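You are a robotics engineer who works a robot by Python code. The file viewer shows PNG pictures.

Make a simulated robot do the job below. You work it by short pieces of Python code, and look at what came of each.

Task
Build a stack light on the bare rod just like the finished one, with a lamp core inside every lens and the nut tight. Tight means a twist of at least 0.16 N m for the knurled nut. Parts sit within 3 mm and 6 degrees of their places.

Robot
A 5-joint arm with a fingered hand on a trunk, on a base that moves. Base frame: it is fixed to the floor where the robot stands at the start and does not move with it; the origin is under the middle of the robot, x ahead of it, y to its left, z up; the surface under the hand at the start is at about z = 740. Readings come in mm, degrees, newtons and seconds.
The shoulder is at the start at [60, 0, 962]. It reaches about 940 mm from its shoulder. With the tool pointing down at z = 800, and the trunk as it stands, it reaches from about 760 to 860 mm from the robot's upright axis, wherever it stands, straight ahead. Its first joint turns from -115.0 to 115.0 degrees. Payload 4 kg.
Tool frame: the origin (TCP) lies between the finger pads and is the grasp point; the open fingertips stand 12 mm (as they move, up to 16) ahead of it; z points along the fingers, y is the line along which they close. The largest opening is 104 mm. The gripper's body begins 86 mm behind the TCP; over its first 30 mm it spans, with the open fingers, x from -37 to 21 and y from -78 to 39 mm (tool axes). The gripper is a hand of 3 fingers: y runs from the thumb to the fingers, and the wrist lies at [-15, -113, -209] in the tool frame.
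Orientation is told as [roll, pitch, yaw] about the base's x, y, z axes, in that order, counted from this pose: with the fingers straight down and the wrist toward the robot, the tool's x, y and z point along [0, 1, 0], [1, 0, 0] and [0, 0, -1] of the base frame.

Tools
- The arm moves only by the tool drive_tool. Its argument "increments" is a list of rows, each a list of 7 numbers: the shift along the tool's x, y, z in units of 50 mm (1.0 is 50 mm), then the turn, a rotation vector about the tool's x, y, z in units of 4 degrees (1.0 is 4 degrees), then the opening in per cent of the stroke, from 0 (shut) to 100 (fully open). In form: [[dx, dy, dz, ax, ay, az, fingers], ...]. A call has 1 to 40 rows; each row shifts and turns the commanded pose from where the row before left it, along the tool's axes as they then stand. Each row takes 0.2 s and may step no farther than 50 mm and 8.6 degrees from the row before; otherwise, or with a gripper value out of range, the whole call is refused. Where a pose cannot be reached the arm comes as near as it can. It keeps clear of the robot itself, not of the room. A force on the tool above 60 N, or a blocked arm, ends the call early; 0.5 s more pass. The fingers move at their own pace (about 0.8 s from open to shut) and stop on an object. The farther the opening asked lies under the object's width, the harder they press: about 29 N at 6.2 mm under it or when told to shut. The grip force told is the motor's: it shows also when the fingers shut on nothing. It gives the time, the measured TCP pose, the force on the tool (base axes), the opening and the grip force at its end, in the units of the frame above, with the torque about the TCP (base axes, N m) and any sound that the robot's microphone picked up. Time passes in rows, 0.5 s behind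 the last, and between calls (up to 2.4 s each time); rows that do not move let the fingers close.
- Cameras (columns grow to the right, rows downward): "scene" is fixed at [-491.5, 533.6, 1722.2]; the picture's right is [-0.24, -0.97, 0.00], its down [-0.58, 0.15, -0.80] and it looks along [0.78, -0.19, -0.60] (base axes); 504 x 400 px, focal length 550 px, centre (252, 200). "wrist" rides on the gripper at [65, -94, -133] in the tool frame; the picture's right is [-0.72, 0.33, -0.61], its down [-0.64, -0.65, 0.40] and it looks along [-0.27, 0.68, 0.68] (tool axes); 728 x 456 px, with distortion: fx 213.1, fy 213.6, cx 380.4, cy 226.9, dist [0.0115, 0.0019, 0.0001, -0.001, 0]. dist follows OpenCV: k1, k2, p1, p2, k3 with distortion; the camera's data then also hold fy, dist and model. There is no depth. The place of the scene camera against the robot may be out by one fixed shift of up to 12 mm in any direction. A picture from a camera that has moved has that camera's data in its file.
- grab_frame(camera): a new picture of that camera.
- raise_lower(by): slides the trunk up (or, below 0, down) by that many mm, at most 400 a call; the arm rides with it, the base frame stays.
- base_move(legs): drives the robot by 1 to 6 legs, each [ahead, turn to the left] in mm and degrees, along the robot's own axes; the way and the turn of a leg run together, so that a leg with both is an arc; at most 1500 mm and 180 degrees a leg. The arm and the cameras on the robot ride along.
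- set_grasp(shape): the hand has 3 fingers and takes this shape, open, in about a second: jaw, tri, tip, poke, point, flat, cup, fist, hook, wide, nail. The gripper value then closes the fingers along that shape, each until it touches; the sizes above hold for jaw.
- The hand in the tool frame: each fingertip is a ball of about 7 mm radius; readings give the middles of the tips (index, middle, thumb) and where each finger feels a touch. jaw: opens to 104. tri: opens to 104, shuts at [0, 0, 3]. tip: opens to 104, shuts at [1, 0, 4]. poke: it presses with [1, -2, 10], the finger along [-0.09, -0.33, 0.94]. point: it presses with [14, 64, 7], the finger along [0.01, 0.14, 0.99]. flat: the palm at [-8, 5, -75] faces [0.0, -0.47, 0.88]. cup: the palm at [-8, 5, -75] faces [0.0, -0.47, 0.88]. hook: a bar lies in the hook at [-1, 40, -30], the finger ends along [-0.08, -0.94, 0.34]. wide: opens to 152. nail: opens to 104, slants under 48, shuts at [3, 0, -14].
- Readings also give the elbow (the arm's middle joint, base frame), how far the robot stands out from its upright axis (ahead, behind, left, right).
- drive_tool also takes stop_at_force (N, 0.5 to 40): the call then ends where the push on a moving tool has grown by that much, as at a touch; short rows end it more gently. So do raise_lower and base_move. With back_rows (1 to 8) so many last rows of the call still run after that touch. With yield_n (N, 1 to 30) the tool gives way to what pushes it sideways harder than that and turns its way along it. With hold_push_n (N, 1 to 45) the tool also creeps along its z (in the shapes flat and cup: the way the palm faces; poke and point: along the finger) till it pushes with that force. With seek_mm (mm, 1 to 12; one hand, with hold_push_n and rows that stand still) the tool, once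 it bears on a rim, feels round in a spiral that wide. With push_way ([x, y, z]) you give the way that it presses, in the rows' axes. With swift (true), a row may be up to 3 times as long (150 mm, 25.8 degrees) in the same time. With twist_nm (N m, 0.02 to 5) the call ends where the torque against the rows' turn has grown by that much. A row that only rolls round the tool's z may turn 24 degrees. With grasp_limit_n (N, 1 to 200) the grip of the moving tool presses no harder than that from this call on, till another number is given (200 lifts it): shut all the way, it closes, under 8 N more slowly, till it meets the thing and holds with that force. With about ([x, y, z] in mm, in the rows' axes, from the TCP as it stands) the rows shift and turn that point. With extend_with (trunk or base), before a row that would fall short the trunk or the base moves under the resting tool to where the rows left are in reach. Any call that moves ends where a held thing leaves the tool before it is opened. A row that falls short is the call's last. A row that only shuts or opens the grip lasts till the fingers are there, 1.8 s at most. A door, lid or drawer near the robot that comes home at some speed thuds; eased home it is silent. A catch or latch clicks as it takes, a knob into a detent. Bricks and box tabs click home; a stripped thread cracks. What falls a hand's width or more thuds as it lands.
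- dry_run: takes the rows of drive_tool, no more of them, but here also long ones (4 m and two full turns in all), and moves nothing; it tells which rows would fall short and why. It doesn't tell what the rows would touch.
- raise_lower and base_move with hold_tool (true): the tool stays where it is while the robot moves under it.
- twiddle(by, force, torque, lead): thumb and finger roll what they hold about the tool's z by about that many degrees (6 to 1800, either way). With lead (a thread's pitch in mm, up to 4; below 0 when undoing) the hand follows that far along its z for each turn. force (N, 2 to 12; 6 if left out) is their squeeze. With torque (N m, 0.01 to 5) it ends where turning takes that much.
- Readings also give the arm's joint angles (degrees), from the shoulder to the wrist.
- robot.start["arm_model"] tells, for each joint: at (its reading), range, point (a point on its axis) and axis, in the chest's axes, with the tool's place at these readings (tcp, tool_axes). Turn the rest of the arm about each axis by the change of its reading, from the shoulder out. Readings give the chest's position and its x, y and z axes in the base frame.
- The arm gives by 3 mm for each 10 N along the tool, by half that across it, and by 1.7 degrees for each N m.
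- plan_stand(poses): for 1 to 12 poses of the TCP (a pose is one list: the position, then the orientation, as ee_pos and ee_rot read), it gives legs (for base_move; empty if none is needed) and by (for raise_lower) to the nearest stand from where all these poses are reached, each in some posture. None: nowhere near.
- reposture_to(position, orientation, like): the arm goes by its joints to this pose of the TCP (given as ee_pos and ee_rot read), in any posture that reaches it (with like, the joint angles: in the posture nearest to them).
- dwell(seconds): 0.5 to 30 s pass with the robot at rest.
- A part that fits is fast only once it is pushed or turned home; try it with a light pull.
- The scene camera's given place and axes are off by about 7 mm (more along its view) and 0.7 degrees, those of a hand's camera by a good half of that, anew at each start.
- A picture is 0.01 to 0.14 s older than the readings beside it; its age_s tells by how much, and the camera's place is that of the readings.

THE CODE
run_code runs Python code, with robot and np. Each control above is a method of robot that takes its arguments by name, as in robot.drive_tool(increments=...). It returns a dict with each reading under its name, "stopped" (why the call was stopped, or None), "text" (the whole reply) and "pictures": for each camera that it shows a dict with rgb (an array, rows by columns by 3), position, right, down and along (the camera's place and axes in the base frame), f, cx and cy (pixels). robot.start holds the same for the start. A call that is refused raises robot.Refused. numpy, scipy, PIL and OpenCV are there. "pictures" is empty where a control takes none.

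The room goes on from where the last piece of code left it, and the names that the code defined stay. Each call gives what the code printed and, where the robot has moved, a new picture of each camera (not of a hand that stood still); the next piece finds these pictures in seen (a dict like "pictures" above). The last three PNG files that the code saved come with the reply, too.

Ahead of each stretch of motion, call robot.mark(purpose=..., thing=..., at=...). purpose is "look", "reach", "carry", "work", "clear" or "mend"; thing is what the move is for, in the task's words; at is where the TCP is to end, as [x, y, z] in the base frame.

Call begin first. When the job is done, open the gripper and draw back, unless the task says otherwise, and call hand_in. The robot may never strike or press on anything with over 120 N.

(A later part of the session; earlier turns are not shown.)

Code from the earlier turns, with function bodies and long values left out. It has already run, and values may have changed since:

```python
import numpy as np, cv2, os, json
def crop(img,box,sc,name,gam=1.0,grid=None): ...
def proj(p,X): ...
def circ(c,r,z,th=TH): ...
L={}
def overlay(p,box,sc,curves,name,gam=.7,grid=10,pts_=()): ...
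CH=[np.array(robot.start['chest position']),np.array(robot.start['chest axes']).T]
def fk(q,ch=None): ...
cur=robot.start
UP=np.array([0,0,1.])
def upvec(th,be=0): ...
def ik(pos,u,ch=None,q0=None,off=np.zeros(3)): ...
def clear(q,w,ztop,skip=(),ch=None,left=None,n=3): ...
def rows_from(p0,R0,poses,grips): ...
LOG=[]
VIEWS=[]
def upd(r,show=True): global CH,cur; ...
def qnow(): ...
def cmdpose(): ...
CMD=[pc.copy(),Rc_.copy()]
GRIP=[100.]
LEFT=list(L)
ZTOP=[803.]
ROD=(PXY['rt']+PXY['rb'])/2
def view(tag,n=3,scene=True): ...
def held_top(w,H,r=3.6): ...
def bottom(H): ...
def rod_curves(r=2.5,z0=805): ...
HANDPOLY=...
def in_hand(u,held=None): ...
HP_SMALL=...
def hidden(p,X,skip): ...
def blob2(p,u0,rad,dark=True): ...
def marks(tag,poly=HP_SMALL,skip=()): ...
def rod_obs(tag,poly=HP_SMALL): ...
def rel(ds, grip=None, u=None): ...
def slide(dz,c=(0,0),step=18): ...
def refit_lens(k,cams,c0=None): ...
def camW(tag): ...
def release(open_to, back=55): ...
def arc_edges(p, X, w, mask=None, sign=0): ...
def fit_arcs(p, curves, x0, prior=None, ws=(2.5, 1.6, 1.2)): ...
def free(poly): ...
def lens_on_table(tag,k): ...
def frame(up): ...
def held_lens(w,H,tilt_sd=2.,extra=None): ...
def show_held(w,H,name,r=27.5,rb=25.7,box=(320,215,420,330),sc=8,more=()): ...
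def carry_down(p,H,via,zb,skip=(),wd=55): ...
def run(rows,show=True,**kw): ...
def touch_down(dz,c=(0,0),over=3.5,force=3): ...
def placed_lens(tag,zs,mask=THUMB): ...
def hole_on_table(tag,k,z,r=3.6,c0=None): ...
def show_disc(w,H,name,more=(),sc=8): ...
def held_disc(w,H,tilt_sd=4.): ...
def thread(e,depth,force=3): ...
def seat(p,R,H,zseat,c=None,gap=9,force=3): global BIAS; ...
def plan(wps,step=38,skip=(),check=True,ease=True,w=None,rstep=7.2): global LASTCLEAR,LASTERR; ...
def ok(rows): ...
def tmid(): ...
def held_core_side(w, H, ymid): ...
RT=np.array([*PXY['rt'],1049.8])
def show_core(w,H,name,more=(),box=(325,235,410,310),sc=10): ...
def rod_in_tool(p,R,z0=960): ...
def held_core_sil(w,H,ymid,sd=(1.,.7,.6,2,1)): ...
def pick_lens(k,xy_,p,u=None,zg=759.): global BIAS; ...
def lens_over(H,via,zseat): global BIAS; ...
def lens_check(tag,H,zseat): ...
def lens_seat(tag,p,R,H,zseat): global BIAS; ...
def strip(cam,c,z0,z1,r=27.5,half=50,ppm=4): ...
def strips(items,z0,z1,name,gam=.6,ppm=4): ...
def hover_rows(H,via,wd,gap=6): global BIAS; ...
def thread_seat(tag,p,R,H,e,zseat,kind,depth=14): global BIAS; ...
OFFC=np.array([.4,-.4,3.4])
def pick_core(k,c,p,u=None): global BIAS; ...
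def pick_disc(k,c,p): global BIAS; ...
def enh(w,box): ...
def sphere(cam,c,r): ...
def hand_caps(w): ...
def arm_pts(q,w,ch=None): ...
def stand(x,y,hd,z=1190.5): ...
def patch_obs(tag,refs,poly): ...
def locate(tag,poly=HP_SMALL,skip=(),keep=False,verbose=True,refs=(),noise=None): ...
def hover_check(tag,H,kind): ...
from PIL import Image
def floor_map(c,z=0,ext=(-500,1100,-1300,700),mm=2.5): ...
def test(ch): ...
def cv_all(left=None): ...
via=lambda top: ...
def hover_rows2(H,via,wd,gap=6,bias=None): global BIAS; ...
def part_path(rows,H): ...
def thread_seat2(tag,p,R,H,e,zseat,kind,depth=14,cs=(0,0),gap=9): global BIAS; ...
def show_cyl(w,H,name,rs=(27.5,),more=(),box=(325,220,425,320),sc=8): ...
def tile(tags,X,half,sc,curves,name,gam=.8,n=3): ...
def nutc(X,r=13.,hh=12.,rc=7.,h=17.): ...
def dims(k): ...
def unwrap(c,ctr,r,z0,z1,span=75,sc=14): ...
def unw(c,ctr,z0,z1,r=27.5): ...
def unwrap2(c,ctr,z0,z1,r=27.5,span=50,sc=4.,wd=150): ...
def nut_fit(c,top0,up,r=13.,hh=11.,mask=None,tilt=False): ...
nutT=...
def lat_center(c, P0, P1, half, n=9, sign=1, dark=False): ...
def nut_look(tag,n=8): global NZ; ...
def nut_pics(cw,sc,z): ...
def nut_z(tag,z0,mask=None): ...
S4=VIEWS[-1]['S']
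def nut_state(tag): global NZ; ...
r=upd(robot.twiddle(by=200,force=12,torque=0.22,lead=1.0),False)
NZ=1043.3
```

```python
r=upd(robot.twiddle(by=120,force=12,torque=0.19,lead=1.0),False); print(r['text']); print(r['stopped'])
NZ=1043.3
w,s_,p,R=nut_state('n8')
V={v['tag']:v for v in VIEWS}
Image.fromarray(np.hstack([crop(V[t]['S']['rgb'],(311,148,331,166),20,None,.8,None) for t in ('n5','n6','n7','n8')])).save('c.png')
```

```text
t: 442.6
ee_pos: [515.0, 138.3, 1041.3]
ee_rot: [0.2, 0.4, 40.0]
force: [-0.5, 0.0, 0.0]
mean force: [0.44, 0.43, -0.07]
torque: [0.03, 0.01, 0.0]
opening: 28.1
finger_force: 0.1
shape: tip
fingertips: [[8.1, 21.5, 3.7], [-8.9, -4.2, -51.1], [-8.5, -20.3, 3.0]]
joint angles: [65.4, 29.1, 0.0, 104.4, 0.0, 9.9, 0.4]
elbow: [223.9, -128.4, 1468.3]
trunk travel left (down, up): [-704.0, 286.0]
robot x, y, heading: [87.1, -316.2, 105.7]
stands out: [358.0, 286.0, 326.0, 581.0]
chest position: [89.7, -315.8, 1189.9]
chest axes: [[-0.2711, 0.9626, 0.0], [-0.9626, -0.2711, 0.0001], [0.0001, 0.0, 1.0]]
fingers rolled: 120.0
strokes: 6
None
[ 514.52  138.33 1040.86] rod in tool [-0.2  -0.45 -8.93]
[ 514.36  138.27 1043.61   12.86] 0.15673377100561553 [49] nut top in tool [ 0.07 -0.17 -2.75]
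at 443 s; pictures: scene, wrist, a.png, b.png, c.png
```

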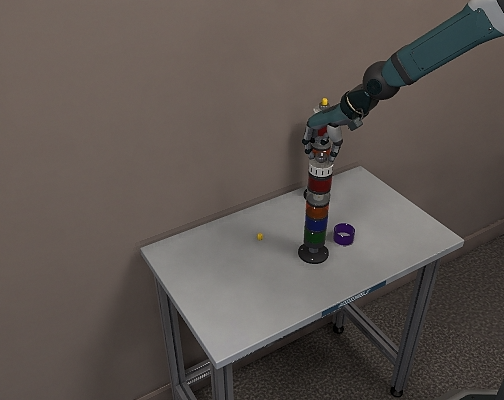

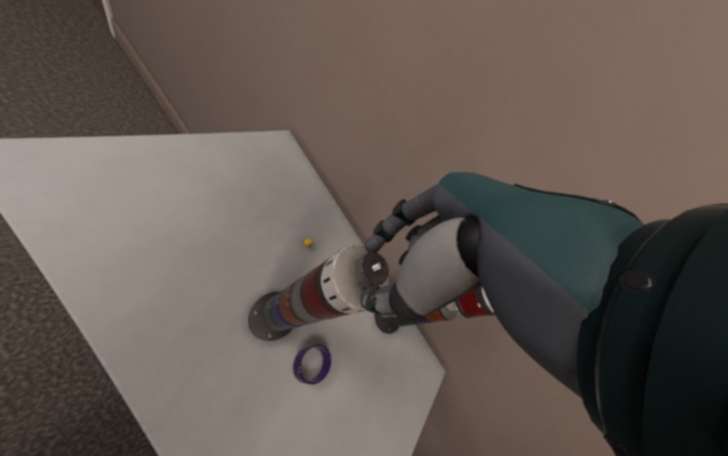

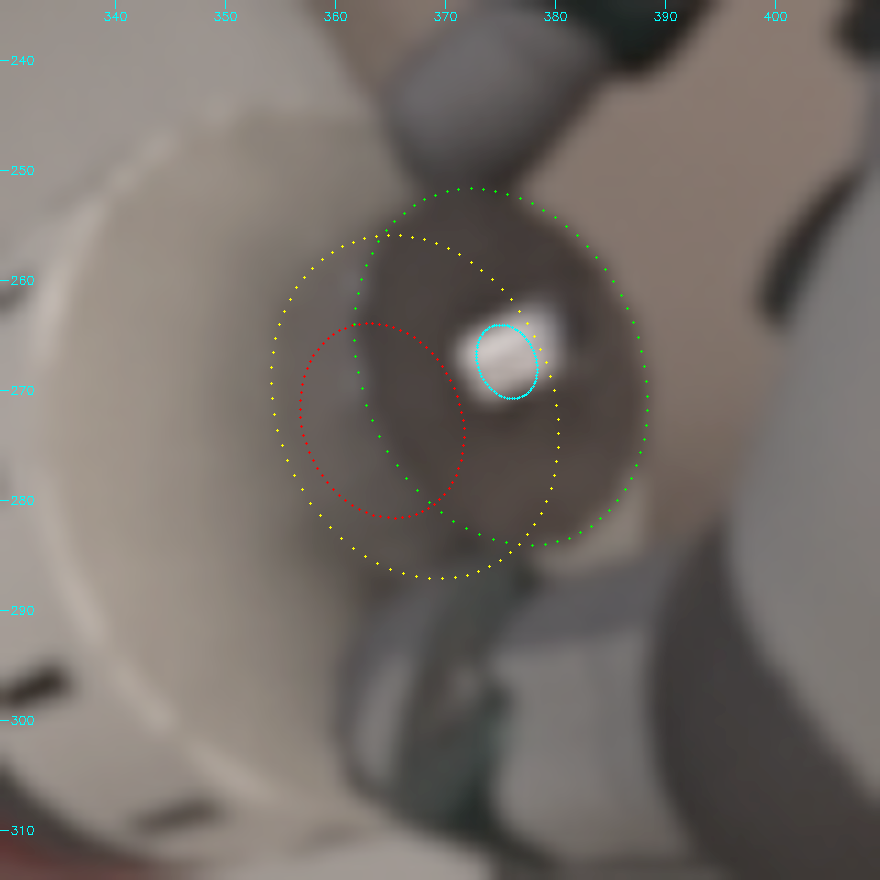

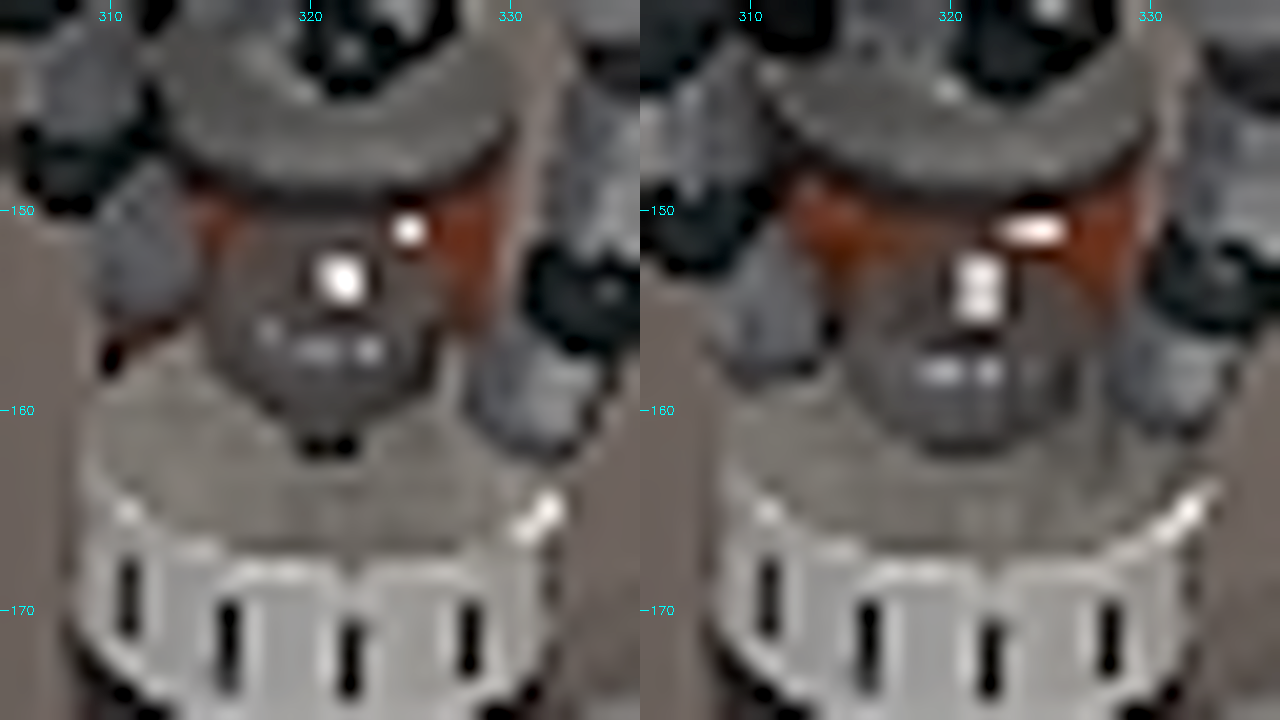

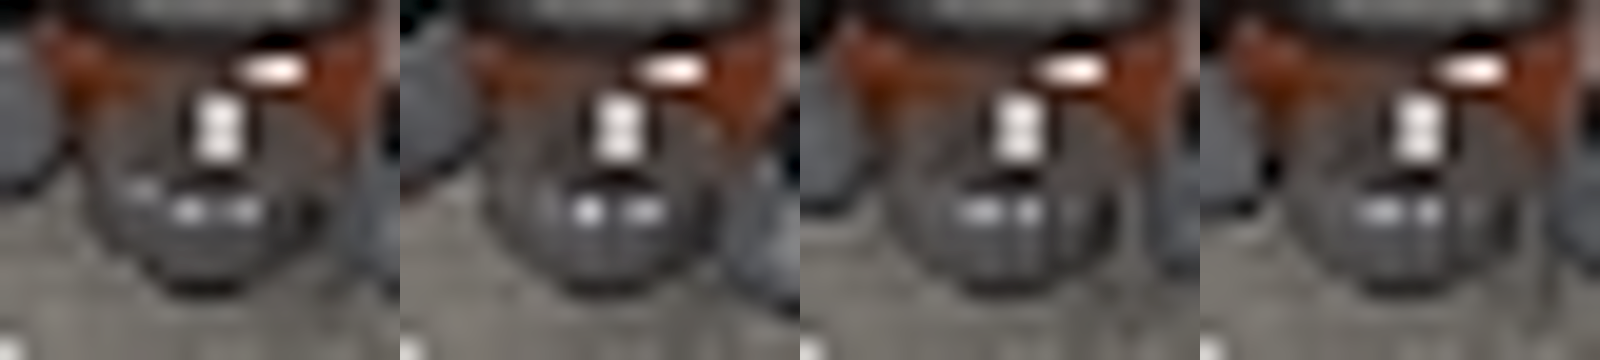

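```python
def ft(n=30):
    F=[];T=[]
    for i in range(n):
        r=robot.grab_frame(camera='scene'); F.append(r.get('force')); T.append(r.get('torque'))
    if T[0] is None: print(r['text']); return None
    F=np.array(F,float);T=np.array(T,float); return F.mean(0),T.mean(0),T.std(0)
np.set_printoptions(precision=3,suppress=True)
print(ft())
print(np.mean([l['torque'] for l in LOG[-40:] if l.get('torque') is not None and l.get('finger_force',0)<1],0))
CMD[0],CMD[1]=cmdpose(); print(CMD[0],CMD[0]-p)
pc=np.array([*RT[:2],1039.])
for th in (-20,-10,0,10,20,30,40):
    q,e=ik(pc,upvec(th),None,None,np.array([0,0,3.5])); P_,R_,_=fk(q); print(th,P_,np.degrees(np.arctan2(R_[1,1],R_[0,1])).round(1),q.round(1),clear(q,26,1026.5,(),None,LEFT,3))
```

```text
taken
None
[-0.003  0.001  0.003]
[ 515.563  138.195 1041.096] [ 1.048 -0.131  0.232]
-20 [ 513.271  138.356 1042.289] 67.0 [ 63.2  27.8 108.1   2.7 -31.2] [(5, 'stack', 'f1'), (9, 'rod', 'f1'), (219, 'model', 'f1')]
-10 [ 513.877  138.24  1042.447] 54.5 [ 64.2  28.6 105.2   8.  -16.3] [(5, 'stack', 'f1'), (9, 'rod', 'th'), (210, 'model', 'f2')]
0 [ 514.372  137.887 1042.5  ] 40.5 [ 65.3  28.8 104.8   9.4  -0. ] [(5, 'stack', 'f1'), (9, 'rod', 'th'), (198, 'model', 'f2')]
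10 [ 514.644  137.344 1042.447] 26.5 [ 66.2  28.2 107.    6.6  16.3] [(5, 'stack', 'f1'), (9, 'rod', 'th'), (184, 'model', 'palm')]
20 [ 514.67   136.728 1042.289] 14.4 [ 66.9  27.3 111.1   0.2  31.2] [(5, 'stack', 'f1'), (9, 'rod', 'th'), (176, 'model', 'palm')]
30 [ 514.519  136.143 1042.031] 4.8 [ 67.4  26.9 116.   -9.1  43.8] [(5, 'stack', 'f1'), (9, 'rod', 'th'), (174, 'model', 'f1')]
40 [ 514.281  135.639 1041.681] -2.3 [ 67.6  27.5 120.7 -20.4  54.3] [(5, 'stack', 'f1'), (9, 'rod', 'th'), (173, 'model', 'f1')]
at 443 s; pictures: scene, wrist
```

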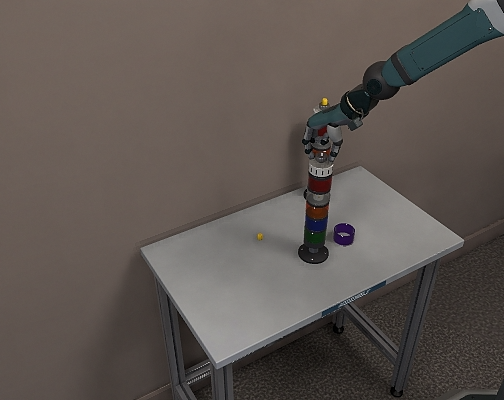

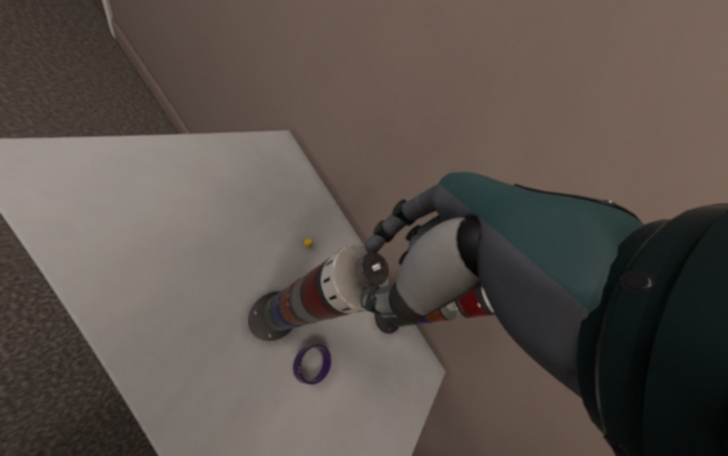

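```python
BIAS=.5*(CMD[0]-p)+.5*np.array([.5,-.2,.4]); PO=np.array([0,0,3.5])
def th_rows(ths,grips,pc):
    q=qnow(); poses=[]
    for th in ths:
        q,e=ik(pc,upvec(th),None,q,PO); assert e<.3; P_,R_,_=fk(q); poses.append((P_+BIAS,R_))
    return rows_from(CMD[0],CMD[1],poses,grips)
pc=np.array([*RT[:2],1038.6])
robot.mark(purpose='work',thing='knurled nut',at=[514.6,137.,1042.])
rows=th_rows([-2,-5.5,-9,-11,-11.5],[35,35,35,35,35],pc); TH=-11.5
run(rows)
w,s_=view('n9',scene=False); p,R=locate('n9',HP_SMALL,refs=['n2','n4'],verbose=False); print('nut centre in tool',R.T@(pc-p),CMD[0]-p,cur['fingertips'])
```

```text
t 443.9 pos [515.5, 138.5, 1043.7] [-11.6, -0.1, 56.3] F [0.8, 0.1, 0.0] T [-0.03, -0.03, 0.0] open 34.5 ff 0.0 touch None    cmd-meas [-0.936 -0.393 -1.354]
nut centre in tool [ 0.803 -1.253  4.032] [-0.488 -0.821 -0.368] [[0.1, 25.3, 4.4], [-8.4, -3.4, -47.5], [-0.4, -26.3, 2.8]]
at 444 s; pictures: scene, wrist
```

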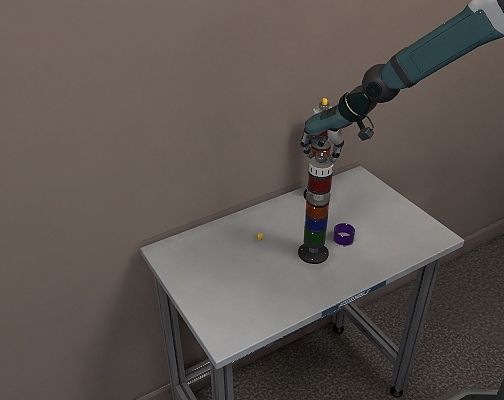

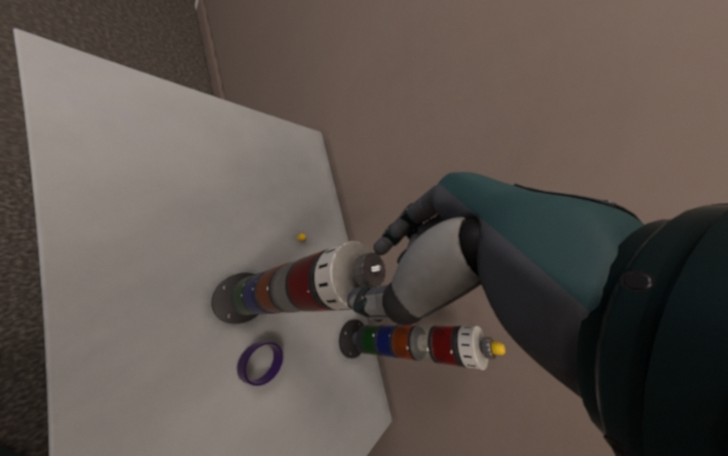

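```python
run([[0,0,0,0,0,0,0]]*2,grasp_limit_n=28); print(cur['fingertips'])
ths=list(np.arange(-10.5,4.1,1.0))
r=run(th_rows(ths,[0]*len(ths),pc),twist_nm=0.2)
print(r['text'])
def th_now():
    u=CMD[1].T@UP; return np.degrees(np.arctan2(u[0],-u[2]))
print('theta',th_now())
```

```text
t 445.4 pos [516.4, 137.8, 1041.1] [-11.6, -0.1, 56.2] F [2.2, -3.5, 0.3] T [0.05, -0.07, 0.0] open 21.1 ff 28.2 touch [[0.7, 14.1, 3.2], None, [0.5, -14.1, 2.3]]   ['mean force: [0.78, -0.75, 0.09]'] cmd-meas [-1.836  0.307  1.246]
[[0.3, 16.7, 4.2], [-7.5, -4.0, -54.1], [-0.7, -18.2, 3.0]]
t 450.8 pos [514.3, 138.0, 1043.3] [2.6, -0.1, 37.0] F [1.5, -4.1, -0.1] T [0.0, 0.03, 0.22] open 20.1 ff 27.9 touch [[0.3, 14.1, 4.6], None, [-0.7, -12.2, 2.6]] | STOP: stopped in row 15: the torque grew by the amount asked; the commanded   cmd-meas [ 0.271  0.191 -0.674]
t: 450.8
ee_pos: [514.3, 138.0, 1043.3]
ee_rot: [2.6, -0.1, 37.0]
force: [1.5, -4.1, -0.1]
torque: [0.0, 0.03, 0.22]
opening: 20.1
finger_force: 27.9
shape: tip
fingertips: [[0.3, 16.7, 4.2], [-7.9, -2.8, -57.6], [-0.7, -18.2, 3.0]]
touch: [[0.3, 14.1, 4.6], -, [-0.7, -12.2, 2.6]]
joint angles: [65.5, 28.9, 0.0, 105.0, 0.0, 8.9, 4.2]
elbow: [223.6, -131.3, 1468.2]
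joints allow a turn about the tool's z of: [0.0, 0.0]
trunk travel left (down, up): [-704.0, 286.0]
robot x, y, heading: [87.1, -316.3, 105.7]
stands out: [354.0, 286.0, 326.0, 581.0]
chest position: [88.8, -315.2, 1191.2]
chest axes: [[-0.2708, 0.9626, 0.0004], [-0.9626, -0.2708, 0.0002], [0.0003, -0.0004, 1.0]]
stopped in row 15: the torque grew by the amount asked; the commanded pose is now the measured one
theta 2.65395271884662
at 451 s; pictures: scene, wrist
```

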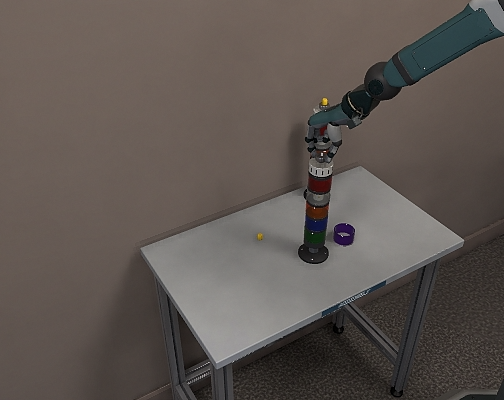

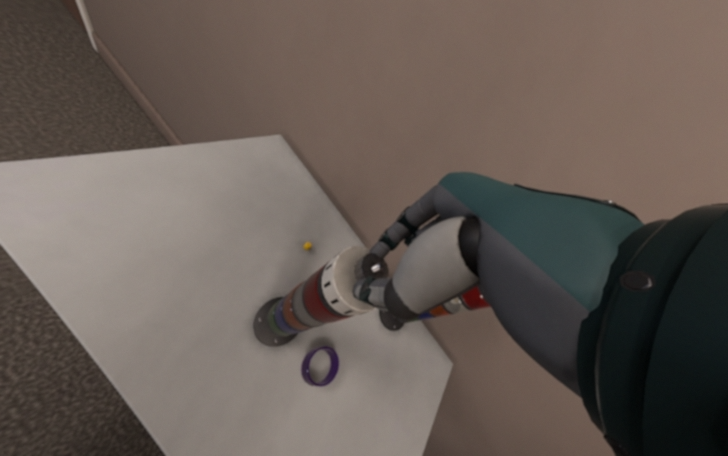

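```python
T=[]
for i in range(3):
    r=upd(robot.dwell(seconds=0.5),False); T.append(r['torque']); print(r['torque'],r['force'],r.get('mean force'))
print(np.mean(T,0))
w,s_=view('n10',n=8); p,R=locate('n10',HP_SMALL,refs=['n2','n4'],verbose=False); print('nut centre in tool',R.T@(pc-p))
V={v['tag']:v for v in VIEWS}
Image.fromarray(np.hstack([crop(V[t]['S']['rgb'],(311,148,331,166),20,None,.8,None) for t in ('n7','n8','n10')])).save('c.png')
```

```text
[-0.01, -0.06, 0.23] [1.7, -4.4, -0.4] [1.34, -4.07, 0.16]
[0.03, 0.0, 0.23] [1.6, -4.2, 0.4] [1.89, -4.02, -0.12]
[-0.02, 0.01, 0.01] [11.5, 13.5, -3.7] [5.16, 4.76, -1.38]
[-0.    -0.017  0.157]
nut centre in tool [-1.858 -8.526  3.44 ]
at 461 s; pictures: scene, wrist, c.png
```

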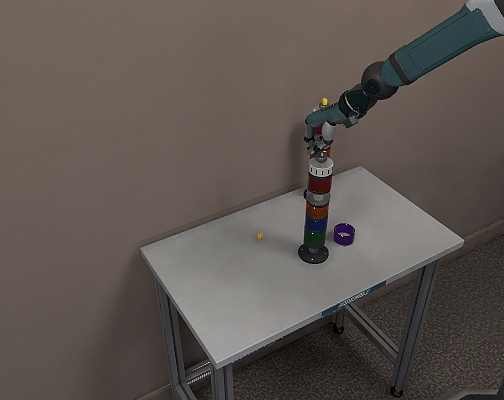

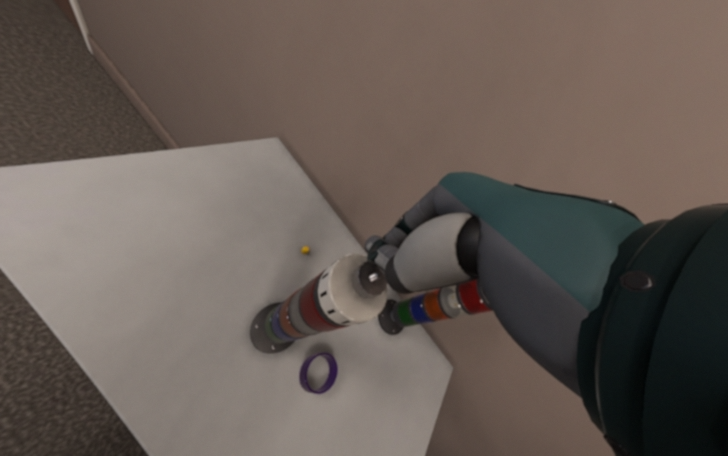

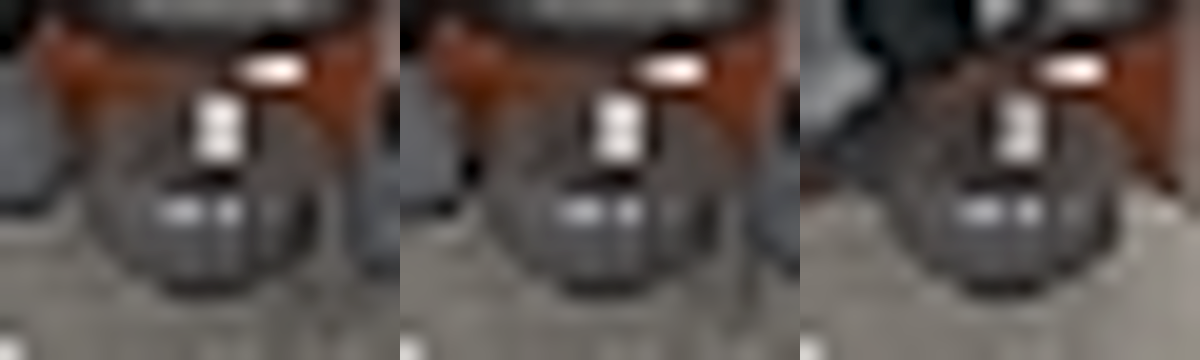

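```python
print(cur['text'])
w,s_=view('n11',n=8); p,R=locate('n11',HP_SMALL,refs=['n2','n4'],noise=[2.,.3]); print(p,'nut centre in tool',R.T@(pc-p))
crop(w['rgb'],(310,205,440,335),7,'a.png',.6,10); crop(s_['rgb'],(295,115,355,200),12,'b.png',.7,10)
c0=cmdpose(); print(c0[0],c0[0]-p)
```

```text
t: 452.4
ee_pos: [520.4, 144.0, 1041.5]
ee_rot: [2.6, -0.5, 36.8]
force: [11.5, 13.5, -3.7]
mean force: [5.16, 4.76, -1.38]
torque: [-0.02, 0.01, 0.01]
opening: 16.4
finger_force: 28.0
shape: tip
fingertips: [[0.9, 10.0, 1.7], [-7.9, -2.8, -57.6], [12.4, 11.3, -9.1]]
touch: [[1.4, 7.5, 1.4], -, -]
joint angles: [65.5, 29.3, 0.0, 104.3, 0.0, 8.8, 4.4]
elbow: [223.5, -128.6, 1470.3]
trunk travel left (down, up): [-704.0, 286.0]
robot x, y, heading: [87.0, -316.0, 105.8]
stands out: [357.0, 286.0, 326.0, 588.0]
chest position: [91.1, -313.3, 1190.7]
chest axes: [[-0.2715, 0.9624, -0.001], [-0.9624, -0.2715, 0.0032], [0.0028, 0.0019, 1.0]]
  locate n11 d [-0.077  0.536  0.527 -0.234  0.099  0.197] marks ['s1', 's2'] ['cap', 'c1', 'purple'] rod 0 rms 0.92
[ 520.391  144.085 1041.767] nut centre in tool [-1.481 -8.569  3.007]
[ 515.465  138.154 1041.799] [-4.926 -5.931  0.032]
at 477 s; pictures: scene, wrist, a.png, b.png
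```

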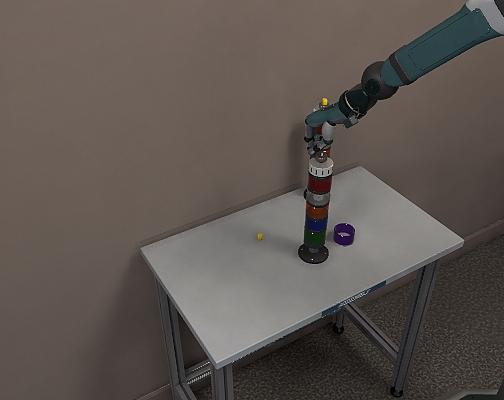

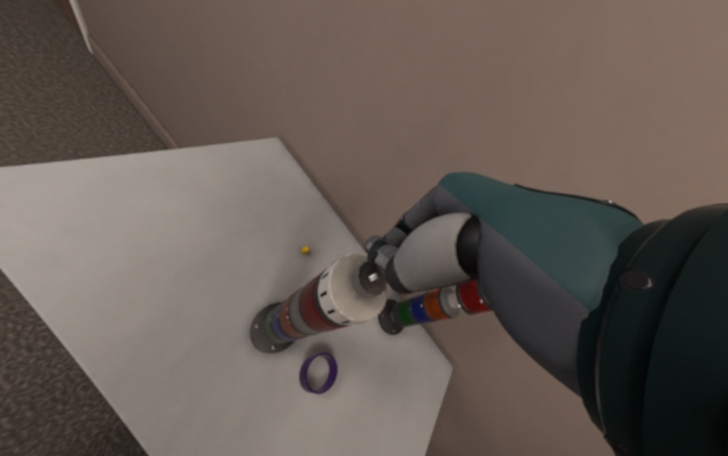

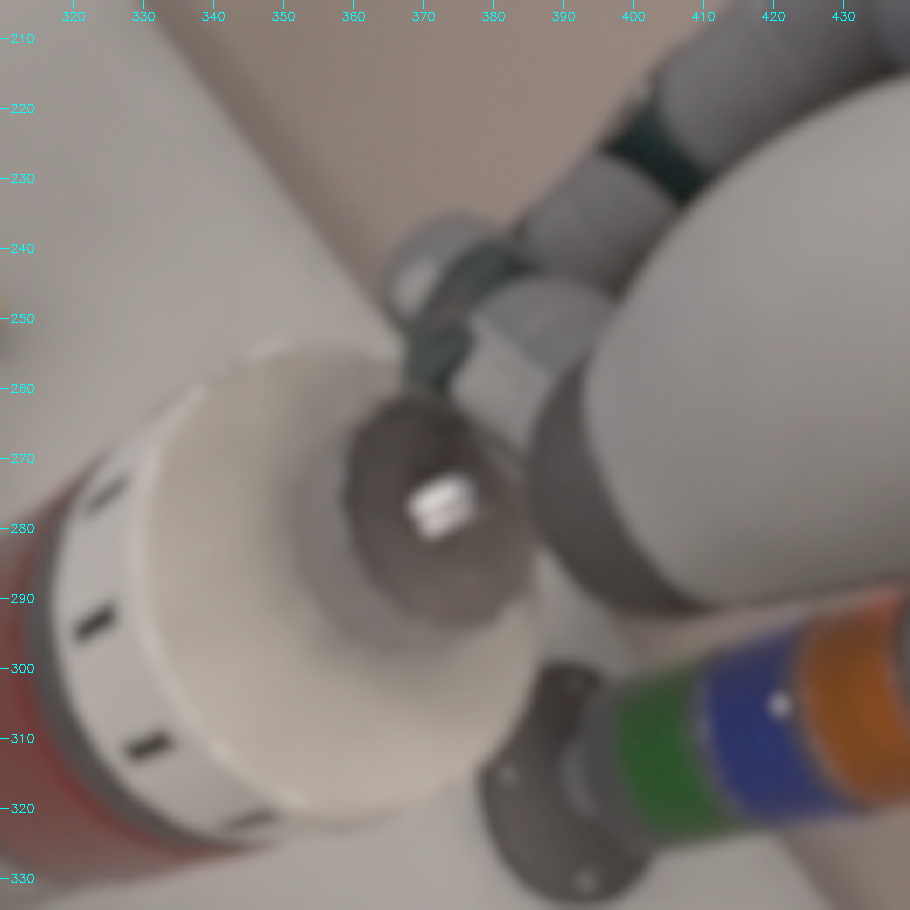

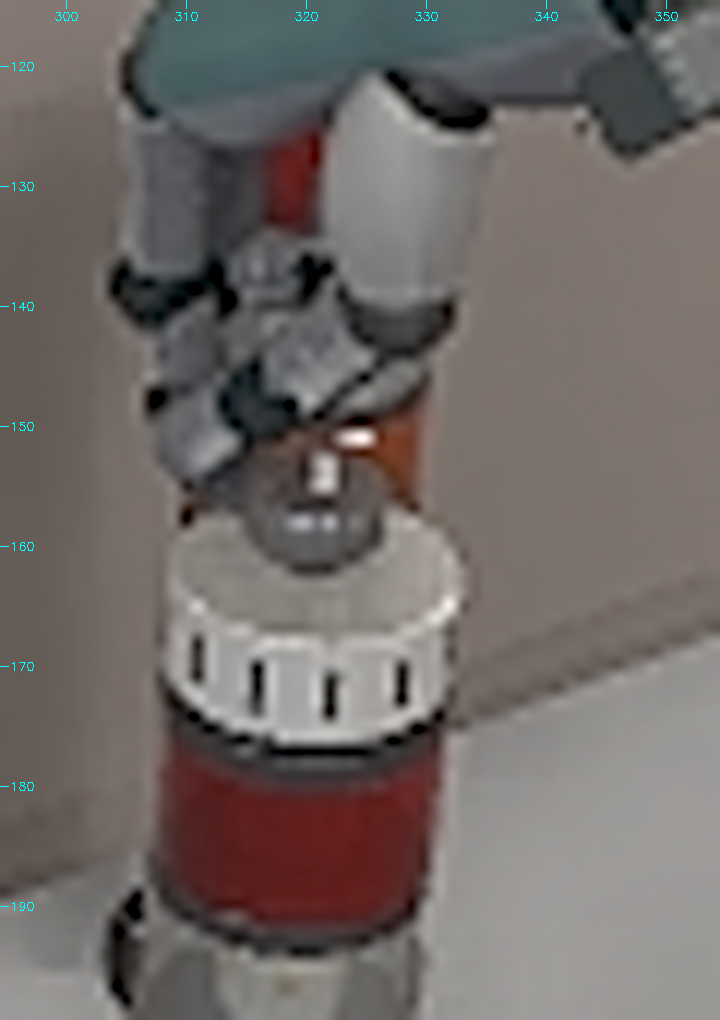

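```python
CMD[0],CMD[1]=c0; GRIP[0]=0; BIAS=np.array([.3,-.3,.3])
fy=R[:,1].copy(); fy[2]=0
robot.mark(purpose='mend',thing='knurled nut',at=[float(v) for v in CMD[0]+fy*20+[0,0,42]])
rows=rel([fy*a+[0,0,b] for a,b in ((7,.5),(13,4),(18,11),(20,21),(20,31),(20,38),(20,42))],grip=[0,0,0,0,0,0,30])
run(rows); print(cur['fingertips'])
w,s_=view('n12',n=10); p,R=locate('n12',HP_SMALL,refs=['n2','n4'],noise=[1.,.15])
x,e_,n_=nut_z('n12',1043.5); print(x,e_,n_)
V={v['tag']:v for v in VIEWS}
Image.fromarray(np.hstack([crop(V[t]['S']['rgb'],(311,148,331,166),20,None,.8,None) for t in ('n6','n8','n11','n12')])).save('c.png')
crop(w['rgb'],(290,215,420,345),7,'a.png',.6,10); crop(s_['rgb'],(280,90,370,270),6,'b.png',.7,10)
```

```text
t 479.3 pos [531.2, 150.7, 1085.2] [2.6, 0.0, 36.5] F [-0.1, -0.5, 1.1] T [-0.02, 0.0, 0.0] open 24.3 ff 0.0 touch None    cmd-meas [ 0.248 -0.524 -1.401]
[[1.2, 20.1, 3.2], [-9.5, -3.4, -47.6], [0.8, -18.3, 2.0]]
  locate n12 d [ 0.397 -0.272 -0.828 -0.165  0.085  0.195] marks ['s1', 's2'] ['cap', 'c1', 'purple'] rod 0 rms 0.67
[ 514.369  138.039 1043.985   13.134] 0.285475783778862 [68]
at 479 s; pictures: scene, wrist, c.png, a.png, b.png
```

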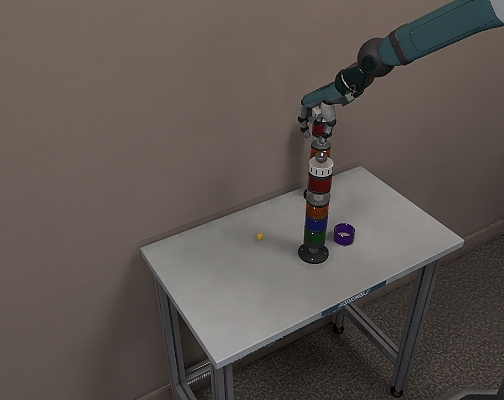

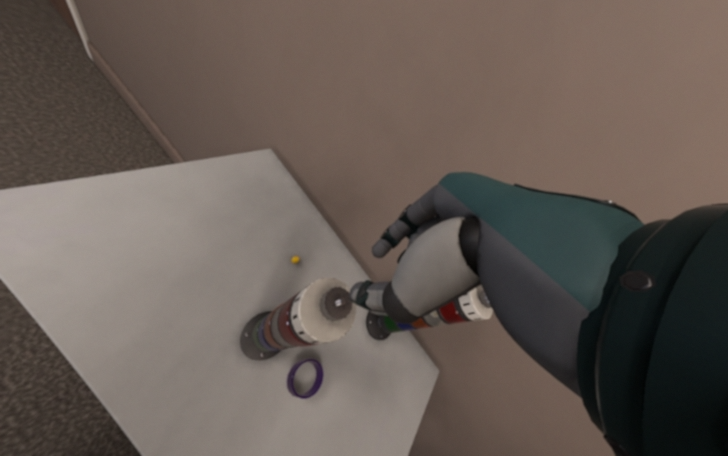

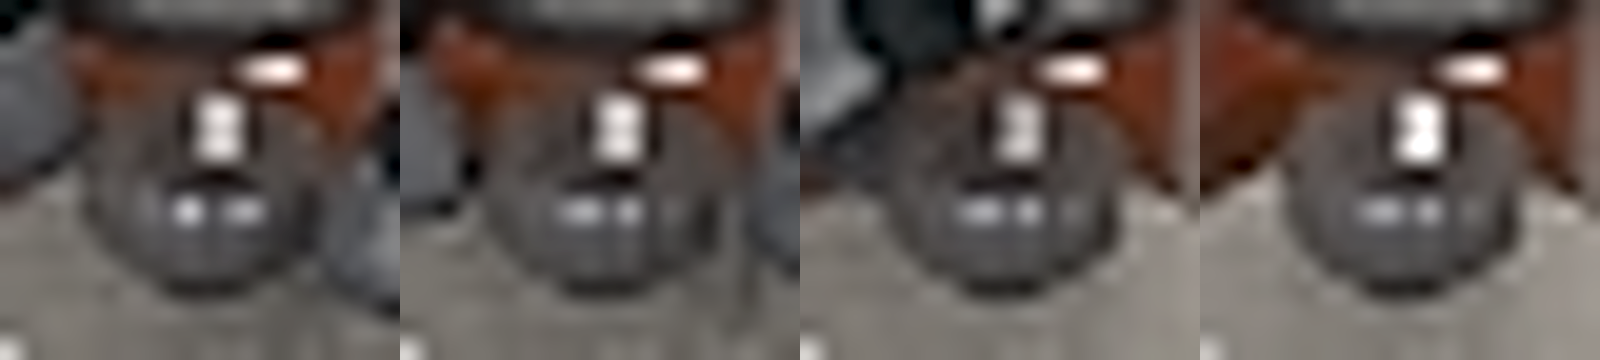

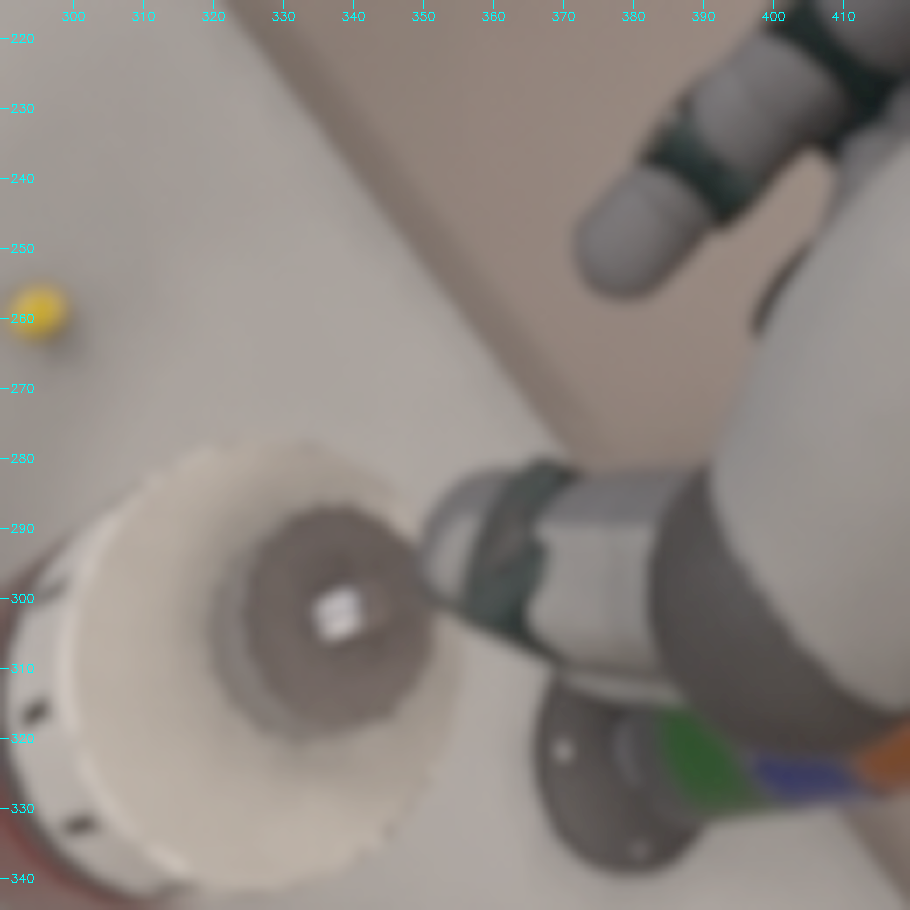

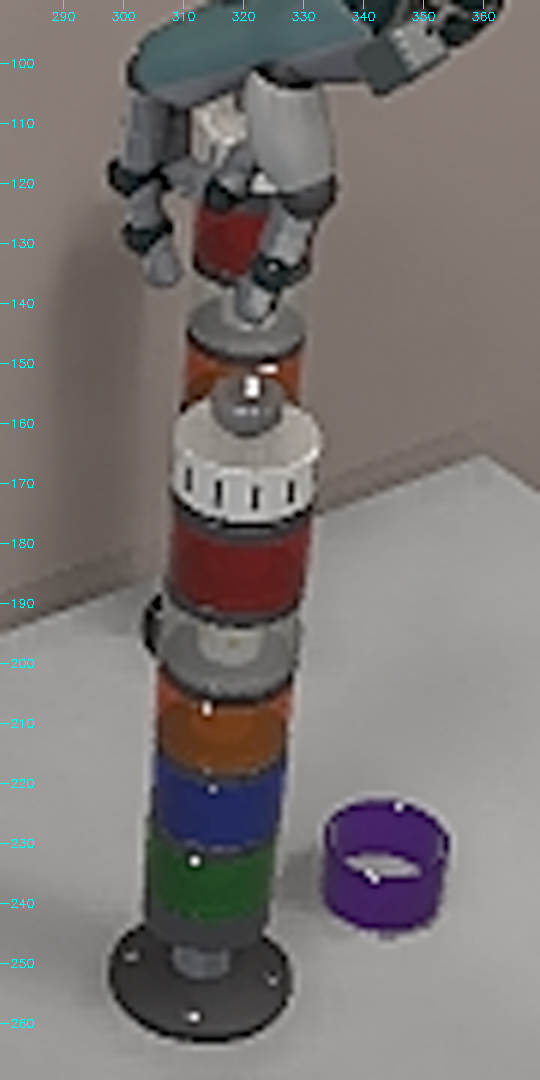

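```python
for t in ('n4','n5','n6','n7','n8','n9','n10','n11','n12'):
    s=V[t]['S']
    if s is None: continue
    g=s['f32'].mean(2); k=g[170:175,317:321].mean()
    print(t,(g[158,316:327]/k*100).round(0),(g[160,316:327]/k*100).round(0))
```

```text
n4 [26. 33. 38. 42. 39. 45. 30. 38. 30. 24. 13.] [67. 62. 21. 29. 33. 33. 31. 25. 30. 48. 64.]
n5 [ 35.  42.  45.  59. 105.  60.  69.  93.  30.  30.  12.] [37. 34. 35. 40. 41. 37. 38. 38. 26. 22. 29.]
n6 [ 41.  46.  63.  59. 130.  46.  78. 104.  42.  30.  17.] [41. 36. 42. 41. 46. 38. 43. 37. 27. 23. 23.]
n7 [ 39.  50.  50.  86. 105.  55. 100.  35.  53.  33.  13.] [39. 41. 41. 41. 44. 37. 44. 28. 35. 20. 26.]
n8 [ 39.  50.  51.  86. 106.  56. 100.  37.  54.  35.  18.] [39. 40. 41. 42. 43. 39. 45. 30. 34. 29. 27.]
n10 [ 36.  47.  49.  87. 105.  56. 104.  38.  61.  44.  26.] [39. 39. 40. 42. 44. 41. 44. 35. 36. 28. 40.]
n11 [ 36.  47.  49.  87. 105.  56. 102.  39.  61.  45.  26.] [39. 39. 40. 42. 43. 40. 44. 36. 36. 28. 39.]
n12 [ 38.  50.  51.  88. 105.  60. 102.  43.  62.  44.  27.] [43. 38. 42. 42. 44. 41. 45. 37. 36. 29. 42.]
at 479 s; pictures: none, as the robot has not moved
```

```python
ZTOP[0]=1044
hd=cur['robot x, y, heading'][2]; fw=np.array([np.cos(np.radians(hd)),np.sin(np.radians(hd))])
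for d in (0,100,200,300,400,500):
    ch=[CH[0]+[*(fw*d),0],CH[1]]; res_=[]
    for th in range(-50,51,10):
        for be in (0,):
            q,e=ik([*L['cap'],750],upvec(th,be),ch,None,OFFC)
            if e<.5:
                cl=clear(q,28,1044,('cap',),ch,LEFT,1)[0]; res_.append((cl[0],th,be,cl[1:],int(q[0]),int(q[2])))
    print(d,sorted(res_,reverse=True)[:4])
best_=sorted([(np.linalg.norm(camW(t)['position']-[*L['cap'],748]),t) for t in V if 30<proj(camW(t),[*L['cap'],748])[0][0]<700 and 30<proj(camW(t),[*L['cap'],748])[0][1]<430 and (np.array([*L['cap'],748])-camW(t)['position'])@camW(t)['along']>30 and not in_hand(proj(camW(t),[*L['cap'],748])[0],HANDPOLY)])[:9]
print(best_)
def capc(X,r=6.5,h=15.): return [(circ(X[:2],r,X[2])[::3],(0,255,0)),(circ(X[:2],r,X[2]+h-3)[::3],(0,255,255)),(circ(X[:2],r-2.5,X[2]+h)[::4],(255,0,0))]
tile([t for _,t in best_],[*L['cap'],748],26,9,capc(np.array([*L['cap'],740.])),'a.png',.7)
```

```text
0 [(-18, -50, 0, ('stack', 'cuff'), 59, 64), (-25, -40, 0, ('stack', 'wrist'), 60, 61), (-34, -30, 0, ('stack', 'fore'), 60, 55), (-45, -20, 0, ('stack', 'fore'), 61, 50)]
100 [(0, -50, 0, ('stack', 'cuff'), 66, 76), (-7, -40, 0, ('stack', 'wrist'), 67, 74), (-17, -30, 0, ('stack', 'fore'), 67, 70), (-26, -20, 0, ('stack', 'fore'), 68, 66)]
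200 [(20, -50, 0, ('stack', 'cuff'), 74, 84), (14, -40, 0, ('stack', 'wrist'), 75, 82), (4, -30, 0, ('stack', 'fore'), 75, 79), (-6, -20, 0, ('stack', 'fore'), 76, 75)]
300 [(40, -50, 0, ('stack', 'cuff'), 83, 87), (36, -40, 0, ('stack', 'cuff'), 83, 86), (26, -30, 0, ('stack', 'fore'), 84, 83), (15, -20, 0, ('stack', 'fore'), 84, 79)]
400 [(60, -50, 0, ('stack', 'cuff'), 91, 87), (56, -40, 0, ('stack', 'cuff'), 92, 86), (48, -30, 0, ('stack', 'fore'), 92, 83), (36, -20, 0, ('stack', 'fore'), 93, 80)]
500 [(76, -50, 0, ('stack', 'cuff'), 100, 84), (72, -40, 0, ('stack', 'cuff'), 100, 82), (66, -30, 0, ('stack', 'cuff'), 101, 79), (57, -20, 0, ('stack', 'wrist'), 102, 76)]
[(np.float64(108.70849171906212), 'g4'), (np.float64(129.5450353270807), 'p4'), (np.float64(200.42345778086914), 'g_coreA'), (np.float64(209.7760531381767), 'g_red'), (np.float64(220.1555466073124), 'p7'), (np.float64(236.1981015554681), 'g_nut'), (np.float64(236.22594542924318), 'p18'), (np.float64(238.98944506722518), 'p14'), (np.float64(252.5377527780489), 'p17')]
at 479 s; pictures: a.png
```

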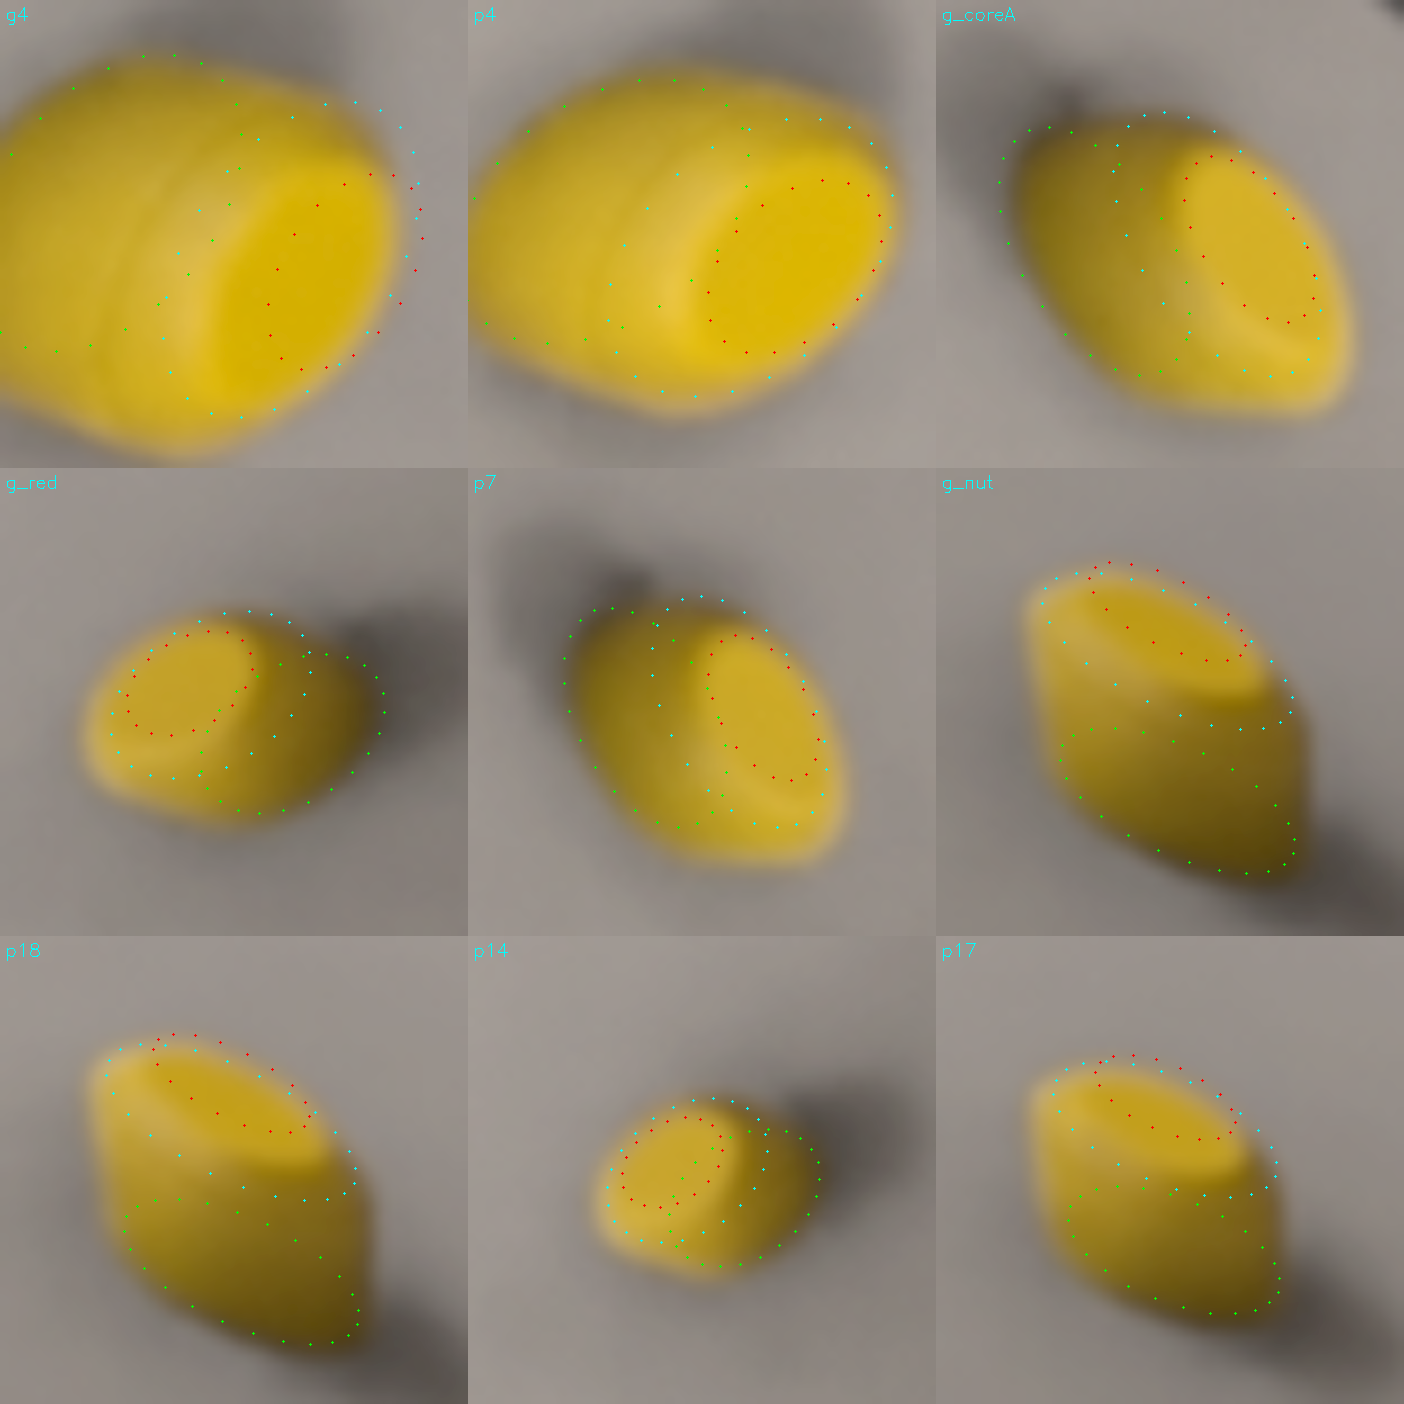

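```python
L['cap']=np.array([606.4,259.0])
robot.mark(purpose='reach',thing='cap',at=[606.4,259.,752.])
r=upd(robot.base_move(legs=[[400,2]]))
CMD[0],CMD[1]=cmdpose(); GRIP[0]=30
w,s_=view('b2',n=6); p,R=locate('b2',HP_SMALL,noise=[1.5,.2]); print(p,CMD[0]-p,cur['robot x, y, heading'])
for th in (0,-10,-15,-20,-25,-30):
    q,e=ik([*L['cap'],749],upvec(th),None,None,OFFC); q2,e2=ik([*ROD,1055],upvec(th),None,None,OFFC)
    print(th,q.round(0),e.round(2),clear(q,28,1044,('cap',),None,LEFT,2),q2.round(0),e2.round(2))
```

```text
t 482.1 pos [397.2, 546.3, 1084.8] rot [2.6, -0.1, 38.8] F [1.3, -0.4, 0.8] T [0.04, -0.02, -0.01] open 30.5 ff 0.0 stopped None
    fingertips: [[0.2, 23.3, 3.9], [-8.9, -3.7, -46.8], [-0.3, -23.4, 2.6]]
  locate b2 d [0. 0. 0. 0. 0. 0.] marks [] [] rod 0 rms 0.00
[ 397.487  545.738 1084.634] [ 0.324 -0.407  0.738] [-28.7, 64.6, 108.1]
0 [97. 74. 74. -6.  0.] 0.0 [(16, 'stack', 'fore'), (40, 'rod', 'fore')] [108.  23. 112.   9.   0.] 0.0
-10 [ 96.  74.  75.  -7. -16.] 0.0 [(25, 'stack', 'fore'), (49, 'rod', 'fore')] [107.  23. 112.   7. -16.] 0.0
-15 [ 96.  74.  76. -10. -24.] 0.0 [(30, 'stack', 'fore'), (55, 'rod', 'fore')] [106.  22. 113.   5. -24.] 0.0
-20 [ 95.  74.  77. -13. -31.] 0.0 [(35, 'stack', 'fore'), (60, 'rod', 'fore')] [106.  22. 115.   2. -31.] 0.0
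-25 [ 95.  74.  79. -17. -38.] 0.0 [(41, 'stack', 'fore'), (66, 'rod', 'fore')] [105.  21. 117.  -2. -38.] 0.0
-30 [ 95.  74.  81. -21. -44.] 0.0 [(47, 'stack', 'wrist'), (71, 'rod', 'wrist')] [105.  21. 119.  -6. -44.] 0.0
at 482 s; pictures: scene, wrist
```

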